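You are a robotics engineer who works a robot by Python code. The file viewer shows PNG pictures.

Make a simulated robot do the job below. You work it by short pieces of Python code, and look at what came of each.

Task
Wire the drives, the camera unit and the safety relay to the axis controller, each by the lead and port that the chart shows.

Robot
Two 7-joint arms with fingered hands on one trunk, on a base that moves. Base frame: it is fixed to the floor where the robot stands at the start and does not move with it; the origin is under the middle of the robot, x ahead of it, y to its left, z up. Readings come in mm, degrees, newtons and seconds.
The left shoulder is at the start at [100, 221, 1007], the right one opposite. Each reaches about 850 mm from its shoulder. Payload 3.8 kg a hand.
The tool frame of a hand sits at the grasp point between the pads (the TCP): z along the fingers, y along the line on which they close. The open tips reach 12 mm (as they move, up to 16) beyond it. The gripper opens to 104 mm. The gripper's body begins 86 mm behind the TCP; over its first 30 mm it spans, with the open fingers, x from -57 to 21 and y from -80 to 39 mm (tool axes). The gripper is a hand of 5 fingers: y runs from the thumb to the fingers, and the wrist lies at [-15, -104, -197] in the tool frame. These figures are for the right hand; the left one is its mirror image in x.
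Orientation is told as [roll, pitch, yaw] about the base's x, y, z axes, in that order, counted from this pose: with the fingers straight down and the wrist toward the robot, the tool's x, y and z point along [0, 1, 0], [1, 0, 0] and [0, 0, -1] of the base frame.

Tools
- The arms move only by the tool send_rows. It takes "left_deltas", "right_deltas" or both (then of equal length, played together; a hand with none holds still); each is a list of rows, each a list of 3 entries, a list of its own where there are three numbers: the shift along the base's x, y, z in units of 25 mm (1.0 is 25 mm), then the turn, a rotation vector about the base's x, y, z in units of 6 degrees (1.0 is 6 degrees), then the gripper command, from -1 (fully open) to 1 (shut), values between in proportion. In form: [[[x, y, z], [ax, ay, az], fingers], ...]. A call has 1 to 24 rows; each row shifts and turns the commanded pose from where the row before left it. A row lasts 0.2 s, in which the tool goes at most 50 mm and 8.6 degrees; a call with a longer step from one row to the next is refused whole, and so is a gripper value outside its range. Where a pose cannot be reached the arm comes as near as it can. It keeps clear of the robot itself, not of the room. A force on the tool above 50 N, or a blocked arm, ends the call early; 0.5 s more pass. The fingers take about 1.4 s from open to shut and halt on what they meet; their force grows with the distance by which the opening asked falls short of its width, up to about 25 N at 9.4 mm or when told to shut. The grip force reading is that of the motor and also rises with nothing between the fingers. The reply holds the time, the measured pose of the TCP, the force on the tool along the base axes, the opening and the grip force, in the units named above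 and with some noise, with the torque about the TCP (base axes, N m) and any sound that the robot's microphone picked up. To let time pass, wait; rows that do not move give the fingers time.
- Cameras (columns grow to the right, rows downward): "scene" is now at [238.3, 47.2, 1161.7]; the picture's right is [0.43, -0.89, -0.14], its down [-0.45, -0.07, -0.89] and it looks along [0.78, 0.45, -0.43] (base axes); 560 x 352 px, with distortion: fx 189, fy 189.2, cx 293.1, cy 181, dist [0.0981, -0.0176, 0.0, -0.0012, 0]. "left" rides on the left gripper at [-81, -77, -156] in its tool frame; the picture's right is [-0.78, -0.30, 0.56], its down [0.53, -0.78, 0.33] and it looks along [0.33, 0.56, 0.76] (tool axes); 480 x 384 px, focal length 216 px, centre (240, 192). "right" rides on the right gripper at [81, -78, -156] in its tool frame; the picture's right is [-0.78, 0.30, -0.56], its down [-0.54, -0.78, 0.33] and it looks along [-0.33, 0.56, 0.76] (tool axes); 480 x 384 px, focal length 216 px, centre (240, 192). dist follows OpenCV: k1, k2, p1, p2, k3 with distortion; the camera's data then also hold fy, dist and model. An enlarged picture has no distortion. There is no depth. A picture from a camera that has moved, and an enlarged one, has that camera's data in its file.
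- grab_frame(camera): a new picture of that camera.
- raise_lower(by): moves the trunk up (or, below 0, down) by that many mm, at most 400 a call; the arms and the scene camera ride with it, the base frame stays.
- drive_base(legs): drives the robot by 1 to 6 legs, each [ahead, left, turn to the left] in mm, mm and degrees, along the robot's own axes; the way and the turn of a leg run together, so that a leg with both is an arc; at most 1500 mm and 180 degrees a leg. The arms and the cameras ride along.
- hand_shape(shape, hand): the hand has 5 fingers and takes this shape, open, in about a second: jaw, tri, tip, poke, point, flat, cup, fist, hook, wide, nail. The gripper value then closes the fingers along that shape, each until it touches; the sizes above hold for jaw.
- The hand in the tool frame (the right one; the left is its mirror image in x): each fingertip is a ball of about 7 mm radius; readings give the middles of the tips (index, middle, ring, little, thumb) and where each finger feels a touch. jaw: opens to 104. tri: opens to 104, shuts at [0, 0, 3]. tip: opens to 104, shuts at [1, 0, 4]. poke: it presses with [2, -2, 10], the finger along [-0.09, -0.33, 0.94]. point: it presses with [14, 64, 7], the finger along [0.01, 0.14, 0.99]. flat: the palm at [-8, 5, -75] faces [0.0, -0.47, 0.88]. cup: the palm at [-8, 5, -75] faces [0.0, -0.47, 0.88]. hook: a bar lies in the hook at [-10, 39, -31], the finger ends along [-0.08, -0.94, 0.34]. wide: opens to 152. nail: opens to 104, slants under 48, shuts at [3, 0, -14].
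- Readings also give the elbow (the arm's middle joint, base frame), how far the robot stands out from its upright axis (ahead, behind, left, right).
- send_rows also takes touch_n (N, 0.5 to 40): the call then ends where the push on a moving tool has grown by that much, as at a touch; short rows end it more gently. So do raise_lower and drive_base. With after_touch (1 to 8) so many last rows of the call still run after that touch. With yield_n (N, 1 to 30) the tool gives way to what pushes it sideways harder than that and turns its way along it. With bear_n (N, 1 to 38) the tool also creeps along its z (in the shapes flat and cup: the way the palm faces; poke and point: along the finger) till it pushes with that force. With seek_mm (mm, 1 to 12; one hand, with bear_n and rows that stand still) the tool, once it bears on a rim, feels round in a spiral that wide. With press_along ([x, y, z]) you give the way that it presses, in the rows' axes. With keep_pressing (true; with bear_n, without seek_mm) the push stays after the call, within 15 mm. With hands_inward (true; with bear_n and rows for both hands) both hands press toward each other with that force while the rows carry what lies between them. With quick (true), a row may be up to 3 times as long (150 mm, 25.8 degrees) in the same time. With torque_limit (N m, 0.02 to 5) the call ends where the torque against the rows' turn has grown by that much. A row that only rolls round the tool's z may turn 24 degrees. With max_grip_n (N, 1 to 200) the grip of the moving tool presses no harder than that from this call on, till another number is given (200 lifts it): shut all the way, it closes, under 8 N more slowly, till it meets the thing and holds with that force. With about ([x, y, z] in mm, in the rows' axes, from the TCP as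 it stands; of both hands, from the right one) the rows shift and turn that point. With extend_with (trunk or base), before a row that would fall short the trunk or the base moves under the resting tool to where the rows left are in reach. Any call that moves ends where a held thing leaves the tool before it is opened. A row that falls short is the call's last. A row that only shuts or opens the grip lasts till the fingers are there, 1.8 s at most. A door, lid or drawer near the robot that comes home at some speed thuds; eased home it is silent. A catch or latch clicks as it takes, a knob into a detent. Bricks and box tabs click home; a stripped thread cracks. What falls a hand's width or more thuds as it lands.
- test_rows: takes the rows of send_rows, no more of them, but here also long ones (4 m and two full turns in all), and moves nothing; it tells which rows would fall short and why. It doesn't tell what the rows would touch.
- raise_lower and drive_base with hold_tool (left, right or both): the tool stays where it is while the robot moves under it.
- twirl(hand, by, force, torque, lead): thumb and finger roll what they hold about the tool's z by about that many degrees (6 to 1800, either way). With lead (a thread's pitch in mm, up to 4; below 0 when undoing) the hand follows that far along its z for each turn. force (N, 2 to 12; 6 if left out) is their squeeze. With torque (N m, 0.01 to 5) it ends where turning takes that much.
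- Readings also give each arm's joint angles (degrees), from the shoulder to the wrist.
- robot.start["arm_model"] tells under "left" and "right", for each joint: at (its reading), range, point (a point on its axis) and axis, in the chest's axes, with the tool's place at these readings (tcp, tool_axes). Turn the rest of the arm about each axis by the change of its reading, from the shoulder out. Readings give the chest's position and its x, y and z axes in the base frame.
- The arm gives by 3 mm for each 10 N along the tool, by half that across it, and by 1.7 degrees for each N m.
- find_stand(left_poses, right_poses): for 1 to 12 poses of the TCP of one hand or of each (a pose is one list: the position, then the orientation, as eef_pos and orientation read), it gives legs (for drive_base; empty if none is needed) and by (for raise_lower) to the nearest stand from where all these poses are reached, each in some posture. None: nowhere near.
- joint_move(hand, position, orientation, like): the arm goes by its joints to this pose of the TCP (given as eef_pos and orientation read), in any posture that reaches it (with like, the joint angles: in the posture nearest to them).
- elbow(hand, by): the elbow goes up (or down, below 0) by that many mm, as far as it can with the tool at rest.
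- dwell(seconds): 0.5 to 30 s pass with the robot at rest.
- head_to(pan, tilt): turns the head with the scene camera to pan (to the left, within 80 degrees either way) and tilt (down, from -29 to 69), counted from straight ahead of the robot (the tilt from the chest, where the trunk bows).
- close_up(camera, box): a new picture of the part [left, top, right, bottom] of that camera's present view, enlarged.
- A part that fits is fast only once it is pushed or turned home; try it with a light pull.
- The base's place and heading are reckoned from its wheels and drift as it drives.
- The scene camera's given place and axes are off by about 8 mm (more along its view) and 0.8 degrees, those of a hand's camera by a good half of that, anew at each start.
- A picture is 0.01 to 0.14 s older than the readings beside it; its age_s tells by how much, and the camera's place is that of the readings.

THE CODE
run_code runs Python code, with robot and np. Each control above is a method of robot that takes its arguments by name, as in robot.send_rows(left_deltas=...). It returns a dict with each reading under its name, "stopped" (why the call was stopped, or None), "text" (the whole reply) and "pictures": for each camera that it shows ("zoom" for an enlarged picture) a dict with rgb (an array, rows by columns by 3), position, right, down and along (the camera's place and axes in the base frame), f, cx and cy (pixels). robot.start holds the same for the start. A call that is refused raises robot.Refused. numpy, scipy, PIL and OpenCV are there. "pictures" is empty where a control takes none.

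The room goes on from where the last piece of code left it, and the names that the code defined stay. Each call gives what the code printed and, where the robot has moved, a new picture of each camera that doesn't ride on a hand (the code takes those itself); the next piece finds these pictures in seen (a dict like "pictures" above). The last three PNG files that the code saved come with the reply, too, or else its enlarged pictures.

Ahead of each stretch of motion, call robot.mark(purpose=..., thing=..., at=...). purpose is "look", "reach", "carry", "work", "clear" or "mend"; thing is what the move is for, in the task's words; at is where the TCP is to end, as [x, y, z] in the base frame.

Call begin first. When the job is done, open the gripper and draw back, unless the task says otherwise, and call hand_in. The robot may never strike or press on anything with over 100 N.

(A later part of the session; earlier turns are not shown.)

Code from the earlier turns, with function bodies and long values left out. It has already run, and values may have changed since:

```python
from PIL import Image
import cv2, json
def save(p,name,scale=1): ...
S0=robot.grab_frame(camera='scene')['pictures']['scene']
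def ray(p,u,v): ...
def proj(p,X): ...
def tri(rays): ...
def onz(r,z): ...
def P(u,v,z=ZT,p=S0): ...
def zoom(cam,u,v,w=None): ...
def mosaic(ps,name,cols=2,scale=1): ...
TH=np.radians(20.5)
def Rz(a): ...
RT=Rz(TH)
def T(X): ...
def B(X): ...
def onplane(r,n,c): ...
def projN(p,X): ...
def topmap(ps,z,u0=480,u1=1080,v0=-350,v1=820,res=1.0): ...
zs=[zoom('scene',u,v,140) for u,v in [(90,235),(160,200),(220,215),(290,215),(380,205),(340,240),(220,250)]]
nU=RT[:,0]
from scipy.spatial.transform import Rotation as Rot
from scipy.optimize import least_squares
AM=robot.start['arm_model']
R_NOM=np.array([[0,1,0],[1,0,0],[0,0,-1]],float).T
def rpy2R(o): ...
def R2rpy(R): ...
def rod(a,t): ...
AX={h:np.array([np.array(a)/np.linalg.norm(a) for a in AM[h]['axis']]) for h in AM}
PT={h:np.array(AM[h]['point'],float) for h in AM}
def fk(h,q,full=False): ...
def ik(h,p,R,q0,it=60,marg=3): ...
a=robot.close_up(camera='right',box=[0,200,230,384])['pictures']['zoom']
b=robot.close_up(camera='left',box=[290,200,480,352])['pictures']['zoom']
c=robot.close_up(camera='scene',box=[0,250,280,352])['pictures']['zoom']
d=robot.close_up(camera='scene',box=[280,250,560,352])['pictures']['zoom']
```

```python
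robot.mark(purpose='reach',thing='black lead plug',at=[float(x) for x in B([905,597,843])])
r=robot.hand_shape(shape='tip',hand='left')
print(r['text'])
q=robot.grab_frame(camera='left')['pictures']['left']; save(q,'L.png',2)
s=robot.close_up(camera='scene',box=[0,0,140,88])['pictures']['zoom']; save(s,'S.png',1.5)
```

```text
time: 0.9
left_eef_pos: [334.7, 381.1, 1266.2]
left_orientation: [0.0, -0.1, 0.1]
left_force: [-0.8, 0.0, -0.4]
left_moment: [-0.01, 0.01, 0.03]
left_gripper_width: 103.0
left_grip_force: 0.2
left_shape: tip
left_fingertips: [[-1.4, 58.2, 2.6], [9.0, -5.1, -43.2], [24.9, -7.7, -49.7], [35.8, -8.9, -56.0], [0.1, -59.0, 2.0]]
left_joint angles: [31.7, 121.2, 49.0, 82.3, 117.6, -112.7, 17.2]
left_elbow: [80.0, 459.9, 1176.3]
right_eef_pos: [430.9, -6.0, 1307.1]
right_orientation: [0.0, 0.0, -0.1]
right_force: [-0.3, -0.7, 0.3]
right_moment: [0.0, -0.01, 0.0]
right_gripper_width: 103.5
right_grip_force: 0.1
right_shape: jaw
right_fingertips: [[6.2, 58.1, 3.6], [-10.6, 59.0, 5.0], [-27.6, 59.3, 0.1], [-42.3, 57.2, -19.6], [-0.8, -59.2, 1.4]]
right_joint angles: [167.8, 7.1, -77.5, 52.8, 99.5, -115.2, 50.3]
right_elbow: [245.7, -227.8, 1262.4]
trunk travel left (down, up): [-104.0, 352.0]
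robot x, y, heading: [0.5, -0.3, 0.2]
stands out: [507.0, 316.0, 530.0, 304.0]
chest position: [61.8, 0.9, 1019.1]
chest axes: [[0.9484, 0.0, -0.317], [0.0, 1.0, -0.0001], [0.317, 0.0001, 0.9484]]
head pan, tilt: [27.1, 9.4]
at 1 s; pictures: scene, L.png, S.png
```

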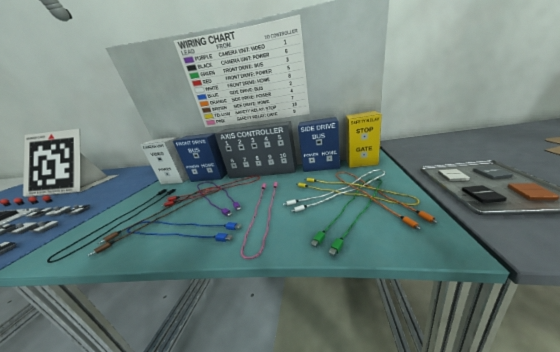

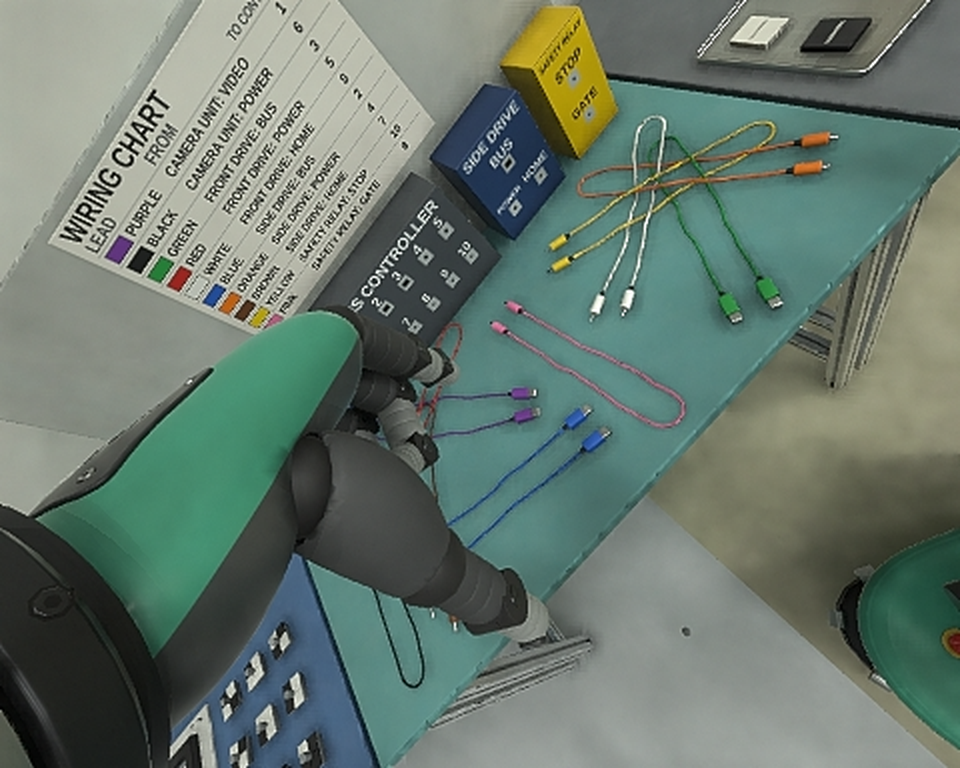

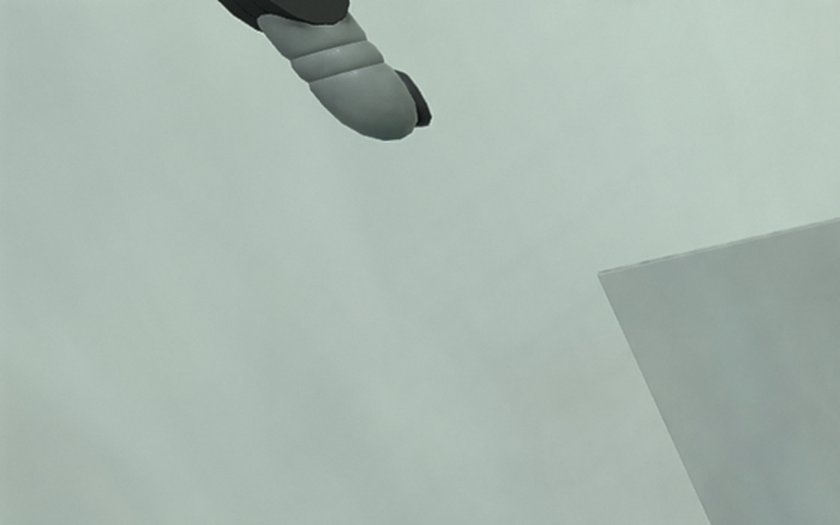

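```python
def toolR(h,alpha,phi,roll=0):
    # table frame; plug nose heading alpha (deg), fingers tilted phi toward the nose
    a,f=np.radians(alpha),np.radians(phi)
    n=np.array([np.cos(a),np.sin(a),0]); up=np.array([0,0,1.])
    z=np.sin(f)*n-np.cos(f)*up; idx=np.cos(f)*n+np.sin(f)*up
    x=idx if h=='right' else -idx
    R=np.array([x,np.cross(z,x),z]).T
    return rod(n,np.radians(roll))@R
PORT0={'VIDEO':(662,955),'cPOW':(662,882),'fBUS':(495,956),'fPOW':(532,883),'fHOME':(459,882),'sBUS':(-43,954),'sPOW':(-7,880),'sHOME':(-78,880),'STOP':(-216,953),'GATE':(-216,880)}
for i in range(5):
    PORT0[str(i+1)]=(340-56.5*i,971); PORT0[str(i+6)]=(340-56.5*i,892)
PL0={'black':[(915,640,5),(905,597,5)],'red':[(845,545,110),(812,533,110)],'brown':[(645,587,155),(600,565,155)],'blue':[(652,225,-97),(605,232,-97)],
'purple':[(755,250,-145),(725,275,-135)],'pink':[(888,187,7),(892,140,7)],'yellow':[(900,0,62),(865,35,55)],'white':[(750,62,105),(713,33,110)],'green':[(585,-20,148),(560,-60,148)],'orange':[(632,-232,-158),(650,-275,-155)]}
rng=np.random.default_rng(0)
def sols(h,p,R,n=12):
    lo,hi=np.array(AM[h]['range']).T; out=[]
    for k in range(n):
        q0=lo+(hi-lo)*rng.random(7); q0[0]=rng.uniform(0,120);q0[1]=rng.uniform(0,80);q0[2]=rng.uniform(-90,90)
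        q,e=ik(h,p,R,q0)
        if e<1: out.append(q)
    return out
import time
t=time.time()
chest=np.array([330,227,1150.])
for h in ['left','right']:
    for k,(v,z) in PORT0.items():
        if (h=='left' and v<50) or (h=='right' and v>400): continue
        s=sols(h,np.array([985,v,z])-chest,toolR(h,0,30),8)
        print(h,k,len(s),[np.round(q).astype(int).tolist() for q in s[:3]])
print(time.time()-t)
```

```text
left VIDEO 5 [[43, 14, 3, 79, -24, -89, 84], [114, -20, 132, 79, 32, 21, -102], [44, 25, -9, 79, -11, -92, 93]]
left cPOW 5 [[44, -9, 31, 76, 130, 69, -108], [110, 41, -143, 76, 63, -59, 150], [37, 15, 1, 76, -23, -82, 90]]
left fBUS 6 [[43, -8, -2, 82, -44, -95, 89], [44, -19, 11, 82, 122, 87, -97], [43, -13, 4, 82, -51, -92, 86]]
left fPOW 4 [[45, 26, -36, 80, -3, -97, 118], [39, 14, -20, 80, 161, 95, -73], [82, 40, -95, 80, -141, 87, -33]]
left fHOME 6 [[37, -7, -8, 77, -42, -91, 101], [37, -19, 7, 77, -58, -83, 93], [36, -15, 1, 77, -52, -86, 96]]
left 1 6 [[76, 11, -71, 68, -156, 111, -40], [49, -20, -12, 68, -50, -102, 103], [49, -20, -12, 68, -50, -102, 103]]
left 6 5 [[42, -20, -11, 65, -52, -94, 109], [84, 12, -98, 65, -135, 97, -24], [42, -20, -11, 65, -52, -94, 109]]
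left 2 8 [[84, 3, -83, 58, -143, 107, -33], [56, -20, -22, 58, -41, -106, 114], [56, -20, -22, 58, 139, 106, -66]]
left 7 5 [[55, -10, -41, 55, 161, 104, -52], [49, -20, -21, 55, 137, 98, -61], [49, -20, -21, 54, -43, -98, 120]]
left 3 5 [[103, -15, -124, 42, 83, -91, 154], [87, -11, -87, 42, -139, 104, -33], [68, -20, -39, 42, -18, -107, 128]]
left 8 3 [[62, -20, -43, 37, -18, -100, 135], [62, -20, -43, 37, -18, -100, 135], [75, -13, -80, 37, 26, -99, 147]]
left 4 0 []
left 9 0 []
left 5 0 []
left 10 0 []
right sBUS 6 [[42, -5, -4, 82, -41, -97, 91], [65, 33, -59, 82, -161, 104, -51], [43, -18, 10, 82, 124, 88, -97]]
right sPOW 7 [[36, -17, 4, 77, 126, 84, -85], [36, -16, 3, 77, -53, -85, 95], [36, -17, 5, 77, -55, -84, 94]]
right sHOME 5 [[49, 30, -45, 79, 5, -96, 124], [37, 7, -11, 80, 152, 92, -79], [36, -11, 9, 79, 131, 81, -92]]
right STOP 1 [[60, 49, -50, 78, -157, 89, -64]]
right GATE 5 [[37, 14, 3, 75, 156, 81, -91], [110, -11, 144, 75, -9, 14, -66], [57, 49, -57, 75, -157, 81, -56]]
right 1 0 []
right 6 0 []
right 2 0 []
right 7 0 []
right 3 7 [[68, -20, -39, 42, -18, -107, 128], [68, -20, -39, 42, -18, -107, 128], [68, -20, -39, 42, -18, -107, 128]]
right 8 4 [[62, -20, -43, 37, -18, -100, 135], [62, -20, -43, 37, -18, -100, 135], [62, -20, -43, 37, -17, -100, 135]]
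right 4 6 [[80, 2, -76, 58, -152, 109, -36], [56, -20, -22, 58, -41, -106, 114], [81, 2, -77, 58, -150, 109, -35]]
right 9 5 [[82, 1, -94, 54, -137, 98, -26], [72, 0, -76, 55, -158, 103, -33], [49, -20, -21, 54, -43, -98, 120]]
right 5 5 [[49, -19, -12, 68, -49, -102, 104], [95, 13, -101, 68, -125, 100, -26], [55, -6, -31, 68, -26, -110, 114]]
right 10 4 [[42, -19, -12, 65, 130, 95, -70], [68, 10, -72, 65, -161, 104, -36], [46, -10, -26, 65, 145, 101, -64]]
6.708317995071411
at 1 s; pictures: none, as the robot has not moved
```

```python
robot.mark(purpose='reach',thing='black lead plug',at=[float(x) for x in B([905,597,843])])
r=robot.raise_lower(by=140)
print(r['text'])
R1=robot.grab_frame(camera='right')['pictures']['right']; save(R1,'R.png',2)
L1=robot.grab_frame(camera='left')['pictures']['left']; save(L1,'L.png',2)
S1=robot.grab_frame(camera='scene')['pictures']['scene']; print(S1['position'],S1['along'])
```

```text
time: 3.2
left_eef_pos: [334.5, 382.0, 1405.7]
left_orientation: [0.2, 0.3, -0.2]
left_force: [-0.1, -0.1, 0.3]
left_moment: [-0.02, 0.03, 0.0]
left_gripper_width: 104.2
left_grip_force: 0.1
left_shape: tip
left_fingertips: [[0.1, 58.3, 2.6], [8.6, -4.1, -47.0], [24.8, -6.6, -54.8], [36.0, -8.4, -60.4], [0.7, -60.2, 2.0]]
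left_joint angles: [19.4, 124.9, 38.3, 82.5, 120.6, -102.0, 14.3]
left_elbow: [28.6, 449.3, 1350.6]
right_eef_pos: [432.4, -6.7, 1443.8]
right_orientation: [0.0, 0.3, 0.0]
right_force: [0.3, 0.8, -0.6]
right_moment: [-0.02, -0.01, 0.01]
right_gripper_width: 103.5
right_grip_force: 0.2
right_shape: jaw
right_fingertips: [[6.2, 58.1, 3.6], [-10.6, 59.0, 5.0], [-27.6, 59.3, 0.1], [-42.3, 57.2, -19.6], [-0.8, -59.2, 1.4]]
right_joint angles: [146.6, 4.1, -68.7, 48.6, 85.1, -115.1, 45.9]
right_elbow: [224.8, -215.5, 1395.6]
trunk travel left (down, up): [-244.0, 212.0]
robot x, y, heading: [0.5, -0.3, 0.2]
stands out: [509.0, 316.0, 523.0, 299.0]
chest position: [7.1, 1.4, 1170.1]
chest axes: [[0.9926, -0.0001, -0.1214], [0.0, 1.0, -0.0002], [0.1214, 0.0002, 0.9926]]
head pan, tilt: [27.1, 9.4]
[ 150.1   47.3 1345.6] [ 0.85  0.45 -0.27]
at 3 s; pictures: scene, R.png, L.png
```

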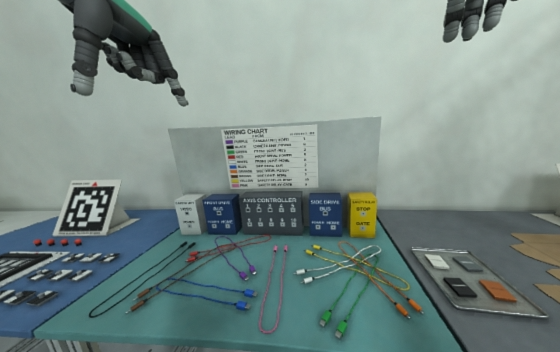

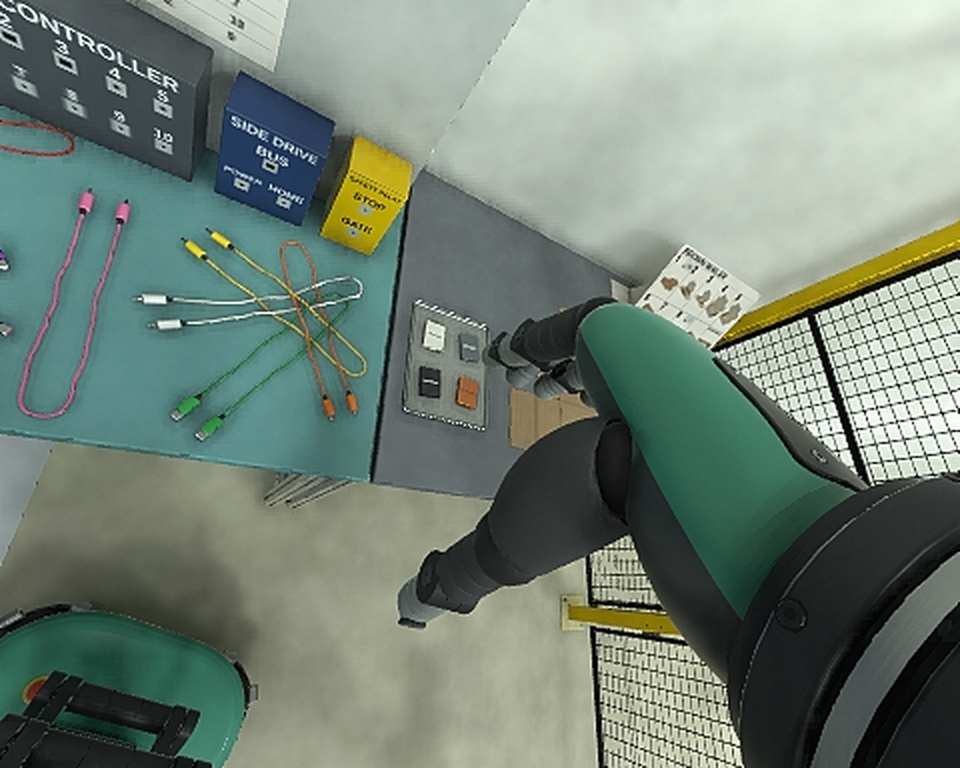

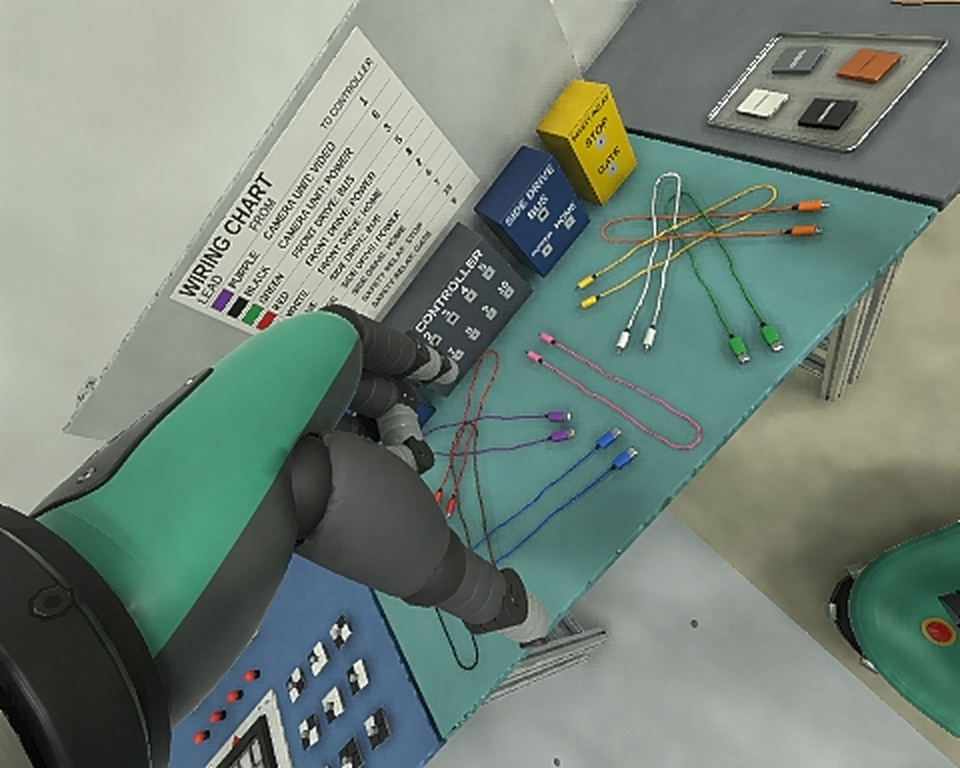

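```python
def sym(p,a,b):
    (o,d1),(o,d2)=ray(p,a[0]/2,a[1]/2),ray(p,b[0]/2,b[1]/2)
    res=least_squares(lambda s:np.r_[(o+s[0]*d1-o-s[1]*d2)[[0,2]],(o+s[0]*d1+o+s[1]*d2)[1]],[1000,1000])
    return o+res.x[0]*d1,o+res.x[1]*d2
print(sym(R1,(55,673),(200,712)))
print(sym(R1,(27,712),(190,757)))
print('base front',[onz(ray(R1,160/2,628/2),z) for z in (200,250,300)])
print('legs',T(P(830,400,0,L1)),T(P(275,505,0,R1)),T(P(605,640,0,L1)))
# rectified views of the port plane
def facemap(p,uf=1003,v0=-300,v1=730,z0=820,z1=1050,res=0.5,Bm=None):
    Z,V=np.meshgrid(np.arange(z1,z0,-res),np.arange(v1,v0,-res),indexing='ij')
    X=np.stack([np.full_like(V,uf),V,Z],-1)
    X=X@RT.T if Bm is None else Bm(X)
    x,y,dd=projN(p,X); h,w=p['rgb'].shape[:2]
    im=cv2.remap(p['rgb'],(x-.5).astype(np.float32),(y-.5).astype(np.float32),cv2.INTER_LINEAR)
    im[dd<=0]=0
    return im
SZ1=[zoom('scene',u,215,93.4) for u in (205,275,345)]
mosaic(SZ1,'a.png',2,1.2)
```

```text
(array([149.64, 131.67, 401.68]), array([ 151.85, -131.63,  401.3 ]))
(array([128.67, 123.06, 574.02]), array([ 123.42, -122.87,  575.16]))
base front [array([243.28,  12.12, 200.  ]), array([247.27,  14.39, 250.  ]), array([251.25,  16.66, 300.  ])]
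legs [ 559.22 -259.63    0.  ] [ 558.46 -305.96    0.  ] [562.58 746.83   0.  ]
at 3 s; pictures: a.png
```

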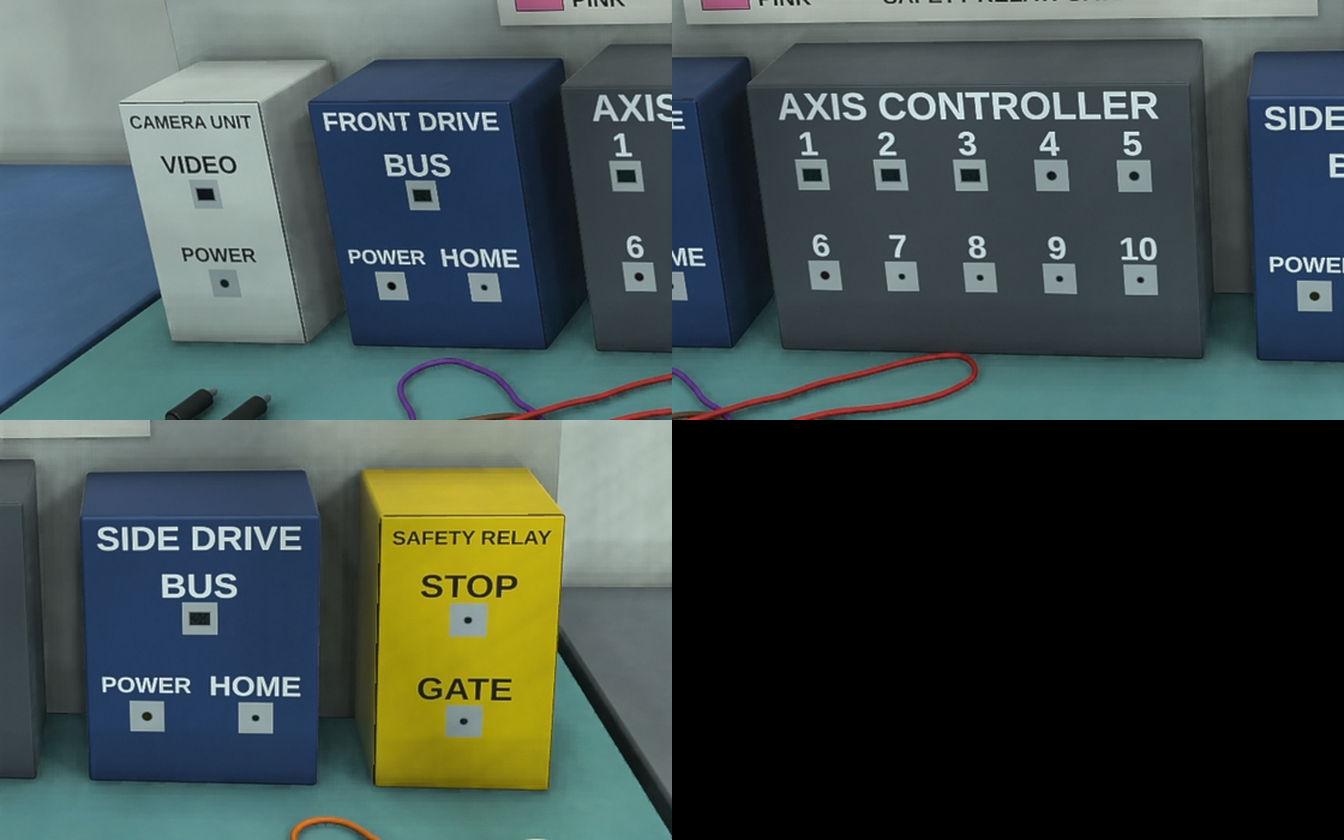

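```python
from scipy import ndimage as ndi
class Fr:  # table frame as seen from the present stand: base = Rz(th) @ table + t
    th=TH; t=np.zeros(3)
def B(X): return np.asarray(X,float)@Rz(Fr.th).T+Fr.t
def T(X): return (np.asarray(X,float)-Fr.t)@Rz(Fr.th)
def BR(R): return Rz(Fr.th)@R
def TR(R): return Rz(Fr.th).T@R
def samp(p,x,y):
    return cv2.remap(p['rgb'].astype(np.float32),(x-.5).astype(np.float32),(y-.5).astype(np.float32),cv2.INTER_LINEAR,borderMode=cv2.BORDER_REPLICATE)
PORT={k:np.array([1003.,v,z]) for k,(v,z) in PORT0.items()}
def patch(p,Xt,half=28,res=0.25):
    g=np.arange(-half,half+res/2,res)
    DZ,DV=np.meshgrid(-g,-g,indexing='ij')
    X=B(np.stack([np.full_like(DV,Xt[0]),Xt[1]+DV,Xt[2]+DZ],-1))
    x,y,d=projN(p,X); h,w=p['rgb'].shape[:2]
    return samp(p,x,y),g,(x>0)&(x<w)&(y>0)&(y<h)&(d>0)
def detport(p,Xt,S=24.,rngmm=12,res=0.25,dark=False):
    half=S/2+rngmm+4
    im,g,ok=patch(p,Xt,half,res)
    G=ndi.gaussian_filter(im.mean(2),1.5)
    gx=ndi.sobel(G,1)/8; gy=ndi.sobel(G,0)/8
    if dark: gx,gy=-gx,-gy
    f=lambda a:np.sign(a)*np.sqrt(np.abs(a))*ok
    n=int(S/res*0.8); hx=ndi.uniform_filter1d(f(gx),n,axis=0); hy=ndi.uniform_filter1d(f(gy),n,axis=1)
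    s=int(round(S/2/res)); c=len(g)//2; m=int(rngmm/res)
    I,J=np.meshgrid(np.arange(c-m,c+m+1),np.arange(c-m,c+m+1),indexing='ij')
    e=np.stack([hx[I,J-s],-hx[I,J+s],hy[I-s,J],-hy[I+s,J]])
    sc=e.sum(0)+2*e.min(0)
    k=np.unravel_index(sc.argmax(),sc.shape); i,j=I[k],J[k]
    hx=ndi.uniform_filter1d(gx,n,axis=0); hy=ndi.uniform_filter1d(gy,n,axis=1)
    def pk(prof,c0,w=6):
        a=prof[c0-w:c0+w+1]; t=int(a.argmax())+c0-w
        ww=np.clip(prof[t-6:t+7]-0.5*prof[t],0,None)
        return (ww@np.arange(t-6,t+7))/max(ww.sum(),1e-9),prof[t]
    l,r_,t,b=pk(hx[i],j-s),pk(-hx[i],j+s),pk(hy[:,j],i-s),pk(-hy[:,j],i+s)
    jc=(l[0]+r_[0])/2; ic=(t[0]+b[0])/2
    Xc=np.array([Xt[0],Xt[1]-(jc-c)*res,Xt[2]-(ic-c)*res])
    vis=np.clip(im,0,255).astype(np.uint8).copy()
    cv2.rectangle(vis,(int(round(l[0])),int(round(t[0]))),(int(round(r_[0])),int(round(b[0]))),(255,0,0),1)
    good=ok[max(i-s,0):i+s,max(j-s,0):j+s].all()
    return dict(X=Xc,px=proj(p,B(Xc)),w=(r_[0]-l[0])*res,h=(b[0]-t[0])*res,q=min(l[1],r_[1],t[1],b[1]),vis=vis,ok=good)
def zoomat(cam,X,w=None,ref=None):
    ref=ref or robot.grab_frame(camera=cam)['pictures'][cam]
    u,v=proj(ref,X); return zoom(cam,u,v,w)
OBS=[]  # (cam, stand, picture pose, port, px)
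def campose(p): return {k:p[k] for k in ('position','right','down','along','f','cx','cy')}
def survey(cam,names,stand,rngmm=12,add=True,S=24.,show=None):
    ref=robot.grab_frame(camera=cam)['pictures'][cam]; H,W=ref['rgb'].shape[:2]; vis=[];out={}
    for k in names:
        X=B(PORT[k]); u,v=proj(ref,X)
        if not(8<u<W-8 and 8<v<H-8) or (X-ref['position'])@ref['along']<50: continue
        z=zoom(cam,u,v); d=detport(z,PORT[k],S,rngmm,dark=k in('VIDEO','cPOW'))
        good=d['ok'] and abs(d['w']-S)<1.3 and abs(d['h']-S)<1.6 and d['q']>0.8
        print(cam,k,(d['X']-PORT[k])[1:],'w,h,q %.1f %.1f %.1f'%(d['w'],d['h'],d['q']),good)
        cv2.putText(d['vis'],k+('' if good else ' X'),(2,14),0,0.5,(255,255,0),1); vis.append(d['vis'])
        if good:
            out[k]=dict(cam=cam,stand=stand,p=campose(z),port=k,px=d['px'])
            if add: OBS.append(out[k])
    if show and vis: mosaic(vis,show,7,0.8)
    return out
o=survey('scene',list(PORT),0,add=False,show='a.png')
o=survey('left',list(PORT),0,add=False,show='b.png')
o=survey('right',list(PORT),0,add=False,show='c.png')
```

```text
scene VIDEO [-5.81 -6.  ] w,h,q 22.3 22.9 3.5 False
scene cPOW [-5.48 -5.35] w,h,q 22.3 22.8 3.5 False
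scene fBUS [-5.65 -8.44] w,h,q 22.6 23.3 12.6 False
scene fPOW [-6.79 -7.52] w,h,q 22.8 23.2 14.1 True
scene fHOME [-4.91 -7.21] w,h,q 22.7 22.9 13.5 True
scene sBUS [ -2.67 -10.7 ] w,h,q 23.3 23.4 15.0 True
scene sPOW [-2.27 -9.69] w,h,q 23.4 23.3 14.7 True
scene sHOME [ -4.42 -10.55] w,h,q 23.1 23.3 14.5 True
scene STOP [ -2.39 -11.12] w,h,q 24.2 24.2 3.0 True
scene GATE [ -2.73 -11.8 ] w,h,q 24.3 24.1 2.6 True
scene 1 [-3.6 -9.2] w,h,q 22.8 23.2 12.7 True
scene 6 [-3.38 -8.08] w,h,q 22.8 23.1 13.1 True
scene 2 [-3.35 -9.64] w,h,q 23.0 23.4 14.2 True
scene 7 [-3.16 -8.61] w,h,q 23.0 23.3 13.9 True
scene 3 [ -3.25 -10.06] w,h,q 22.8 23.2 14.1 True
scene 8 [-3.21 -9.08] w,h,q 22.8 23.2 13.6 True
scene 4 [ -3.56 -10.21] w,h,q 23.0 23.4 14.1 True
scene 9 [-3.53 -9.64] w,h,q 23.0 23.2 14.2 True
scene 5 [ -3.85 -10.77] w,h,q 23.0 23.3 14.9 True
scene 10 [ -3.87 -10.16] w,h,q 23.1 23.4 14.0 True
left VIDEO [-4.15  7.71] w,h,q 24.6 20.6 0.3 False
left cPOW [11.33  1.3 ] w,h,q 24.4 24.8 0.0 False
left fBUS [-9.75 -2.29] w,h,q 22.2 23.9 0.0 False
left fPOW [17.84 10.92] w,h,q -20.3 23.6 -0.0 False
left fHOME [1.84 0.67] w,h,q 26.4 25.2 0.1 False
left sBUS [-2.19 -8.79] w,h,q 23.3 23.3 21.9 True
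left sPOW [-0.86 -7.03] w,h,q 23.5 23.1 18.6 True
left sHOME [-3.29 -8.41] w,h,q 23.3 23.2 21.7 True
left STOP [ -2.7  -10.79] w,h,q 23.9 23.8 3.0 True
left GATE [ -2.03 -11.06] w,h,q 24.0 23.8 2.3 True
left 1 [-11.14  12.69] w,h,q 26.2 25.6 0.0 False
left 6 [  6.55 -12.64] w,h,q 23.3 23.8 0.4 False
left 2 [-0.41 -4.49] w,h,q 23.1 23.2 13.2 True
left 7 [ 0.12 -3.18] w,h,q 23.1 23.0 18.7 True
left 3 [-0.97 -5.46] w,h,q 22.9 23.2 17.8 True
left 8 [-0.43 -4.24] w,h,q 22.9 23.0 16.5 True
left 4 [-1.73 -6.45] w,h,q 23.2 23.2 17.8 True
left 9 [-1.17 -5.31] w,h,q 23.1 23.1 19.1 True
left 5 [-2.51 -7.45] w,h,q 23.2 23.3 18.4 True
left 10 [-1.95 -6.39] w,h,q 23.2 23.1 18.9 True
right sBUS [-3.09 -4.33] w,h,q 23.0 23.0 22.1 True
right sPOW [-3.07 -1.47] w,h,q 23.1 22.7 21.4 True
right sHOME [-4.61 -2.96] w,h,q 23.0 22.8 20.7 True
right STOP [-2.02 -6.4 ] w,h,q 23.5 23.4 3.3 True
right GATE [-2.11 -5.76] w,h,q 23.6 23.3 2.5 True
right 7 [-7.07  2.59] w,h,q 22.6 22.5 20.4 False
right 3 [-5.89 -1.18] w,h,q 22.5 22.8 17.7 False
right 8 [-6.43  1.43] w,h,q 22.5 22.6 18.2 False
right 4 [-5.57 -2.17] w,h,q 22.7 22.8 20.4 True
right 9 [-6.06  0.31] w,h,q 22.7 22.6 19.1 False
right 5 [-5.43 -3.17] w,h,q 22.8 22.9 18.6 True
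right 10 [-5.84 -0.83] w,h,q 22.7 22.6 18.9 True
at 3 s; pictures: a.png, b.png, c.png
```

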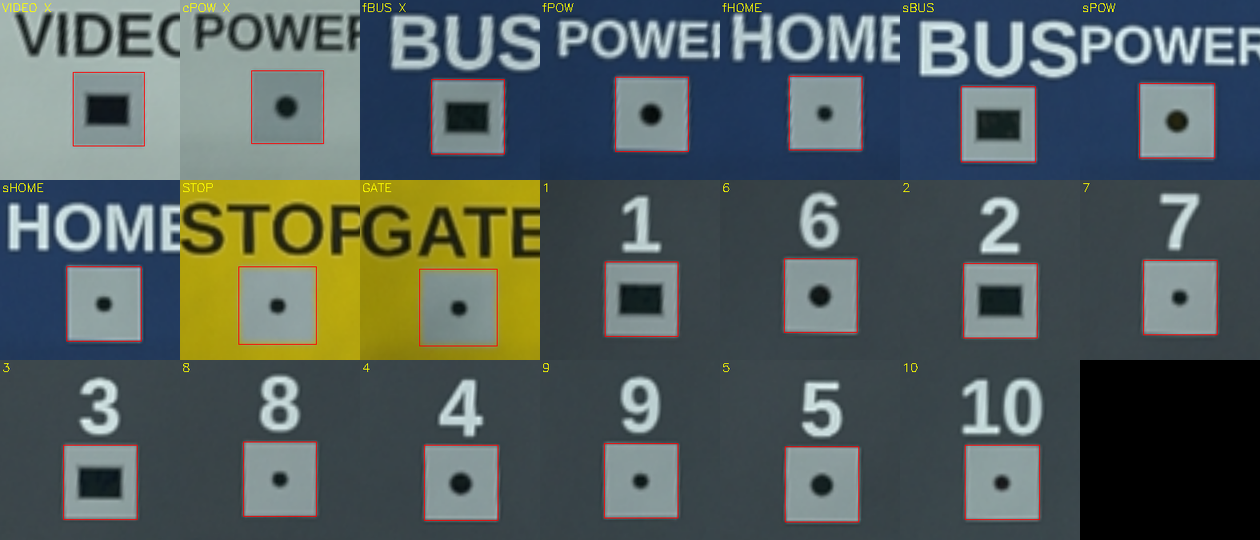

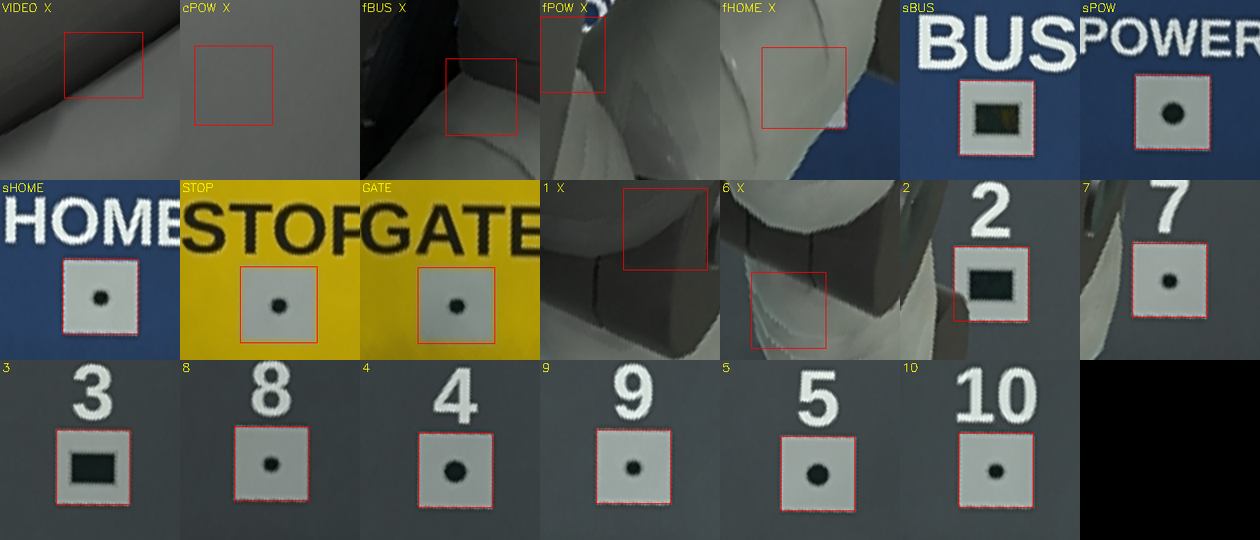

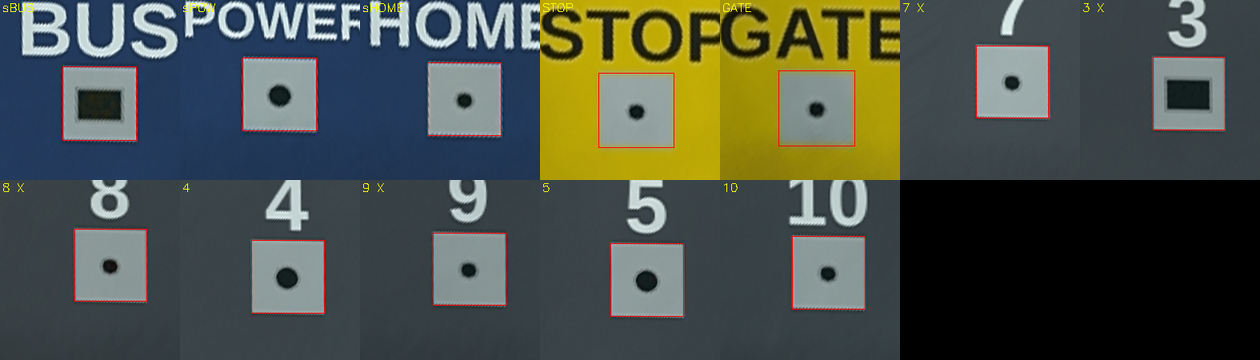

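```python
import io,contextlib
with contextlib.redirect_stdout(io.StringIO()):
    survey('scene',list(PORT),0,S=23.1)
    survey('left',['sBUS','sPOW','sHOME','STOP','GATE','7','3','8','4','9','5','10'],0,S=23.1)
    survey('right',list(PORT),0,S=23.1)
print(len(OBS))
for i in range(3):
    r=robot.grab_frame(camera='left'); q=r['pictures']['left']; print(q['position'],q['along']*100, r.get('left_eef_pos'))
print(r.keys())
def leg_to(r,ut,vt,head=0):
    x,y,hd=r['robot x, y, heading']; tgt=B([ut,vt,0])[:2]-np.array([x,y]); turn=np.degrees(Fr.th)+head-hd
    a=np.radians(turn); d=Rz(-np.radians(hd)-a/2)[:2,:2]@tgt
    if abs(a)>1e-6: d*= (a/2)/np.sin(a/2)
    return [float(d[0]),float(d[1]),float(turn)]
leg=leg_to(robot.start,320,227); print(leg)
robot.mark(purpose='reach',thing='black lead plug',at=[float(x) for x in B([905,597,843])])
r=robot.drive_base(legs=[leg]); print(r['text']); last=r
print(T([*r['robot x, y, heading'][:2],0]))
```

```text
44
[ 258.   299.6 1559.6] [ 55.23  33.42 -76.37] None
[ 258.   299.6 1559.6] [ 55.23  33.42 -76.37] None
[ 258.   299.6 1559.6] [ 55.23  33.42 -76.37] None
dict_keys(['stopped', 'text', 'taken', 'pictures'])
[275.9919905565893, 281.69567570528363, 20.3]
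time: 6.1
left_eef_pos: [405.5, 797.4, 1408.1]
left_orientation: [0.3, 0.1, 19.7]
left_force: [-0.1, -0.1, -0.3]
left_moment: [0.0, 0.01, 0.01]
left_gripper_width: 104.2
left_grip_force: 0.0
left_shape: tip
left_fingertips: [[0.1, 58.3, 2.6], [8.6, -4.1, -47.0], [24.8, -6.6, -54.8], [36.0, -8.4, -60.4], [0.7, -60.2, 2.0]]
left_joint angles: [19.4, 125.0, 38.4, 82.3, 120.7, -102.0, 14.2]
left_elbow: [96.5, 759.8, 1348.6]
right_eef_pos: [628.9, 465.0, 1446.9]
right_orientation: [0.1, 0.0, 19.8]
right_force: [-0.6, 0.0, 0.4]
right_moment: [0.01, -0.01, 0.03]
right_gripper_width: 103.5
right_grip_force: 0.0
right_shape: jaw
right_fingertips: [[6.2, 58.1, 3.6], [-10.6, 59.0, 5.0], [-27.6, 59.3, 0.1], [-42.3, 57.2, -19.6], [-0.8, -59.2, 1.4]]
right_joint angles: [146.8, 4.0, -68.7, 48.5, 85.1, -115.1, 45.8]
right_elbow: [509.1, 201.1, 1395.2]
trunk travel left (down, up): [-243.0, 213.0]
robot x, y, heading: [221.1, 326.8, 19.9]
stands out: [505.0, 345.0, 521.0, 362.0]
chest position: [225.8, 326.0, 1171.0]
chest axes: [[0.9337, 0.3377, -0.1193], [-0.34, 0.9404, 0.0011], [0.1126, 0.0395, 0.9929]]
head pan, tilt: [27.1, 9.4]
[321.55 228.67   0.  ]
at 6 s; pictures: scene, 145_zoom.png, 146_zoom.png, 147_zoom.png
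```

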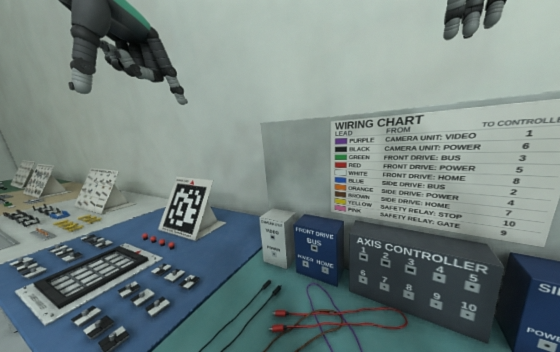

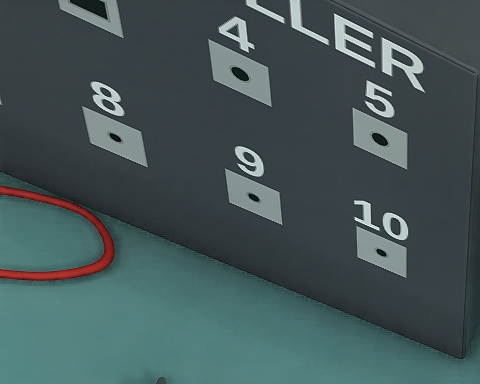

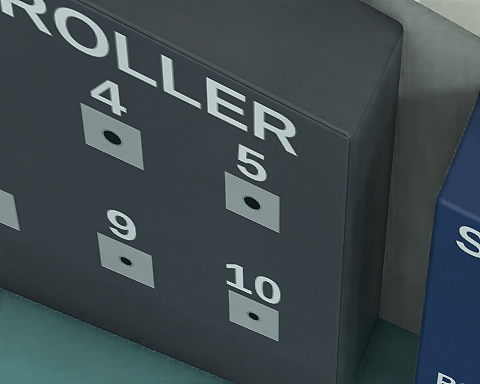

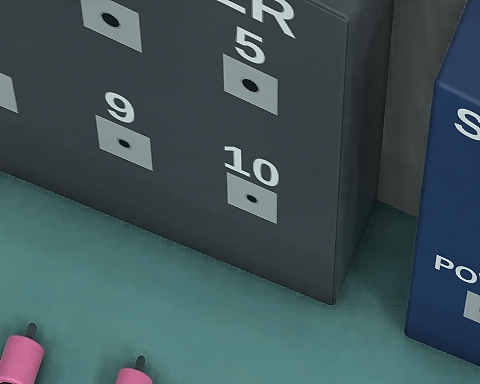

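```python
for k in PORT: PORT[k]+=np.array([0,-3,-7])
def quiet(f,*a,**k):
    with contextlib.redirect_stdout(io.StringIO()): return f(*a,**k)
o=quiet(survey,'scene',list(PORT),1,S=23.1,rngmm=16); print('scene',list(o))
o=quiet(survey,'left',list(PORT),1,S=23.1,rngmm=16,show='b.png'); print('left',list(o))
o=quiet(survey,'right',list(PORT),1,S=23.1,rngmm=16,show='c.png'); print('right',list(o))
robot.mark(purpose='look',thing='leads and ports',at=[float(x) for x in last['left_eef_pos']])
r=robot.head_to(pan=0,tilt=38); last=r
o=quiet(survey,'scene',list(PORT),1,S=23.1,rngmm=16,show='a.png'); print('scene',list(o))
```

```text
scene ['VIDEO', 'cPOW', 'fBUS', 'fPOW', 'fHOME', '1', '6', '2', '7', '3', '8']
left ['VIDEO', 'cPOW', 'fBUS', 'fPOW']
right ['VIDEO', 'fBUS', 'fPOW', 'fHOME', '1', '6', '2', '7', '3', '8', '9', '5']
scene ['VIDEO', 'cPOW', 'fBUS', 'fPOW', 'fHOME', '1', '6', '2', '7', '3', '8', '4', '9', '5', '10']
at 7 s; pictures: scene, b.png, c.png, a.png
```

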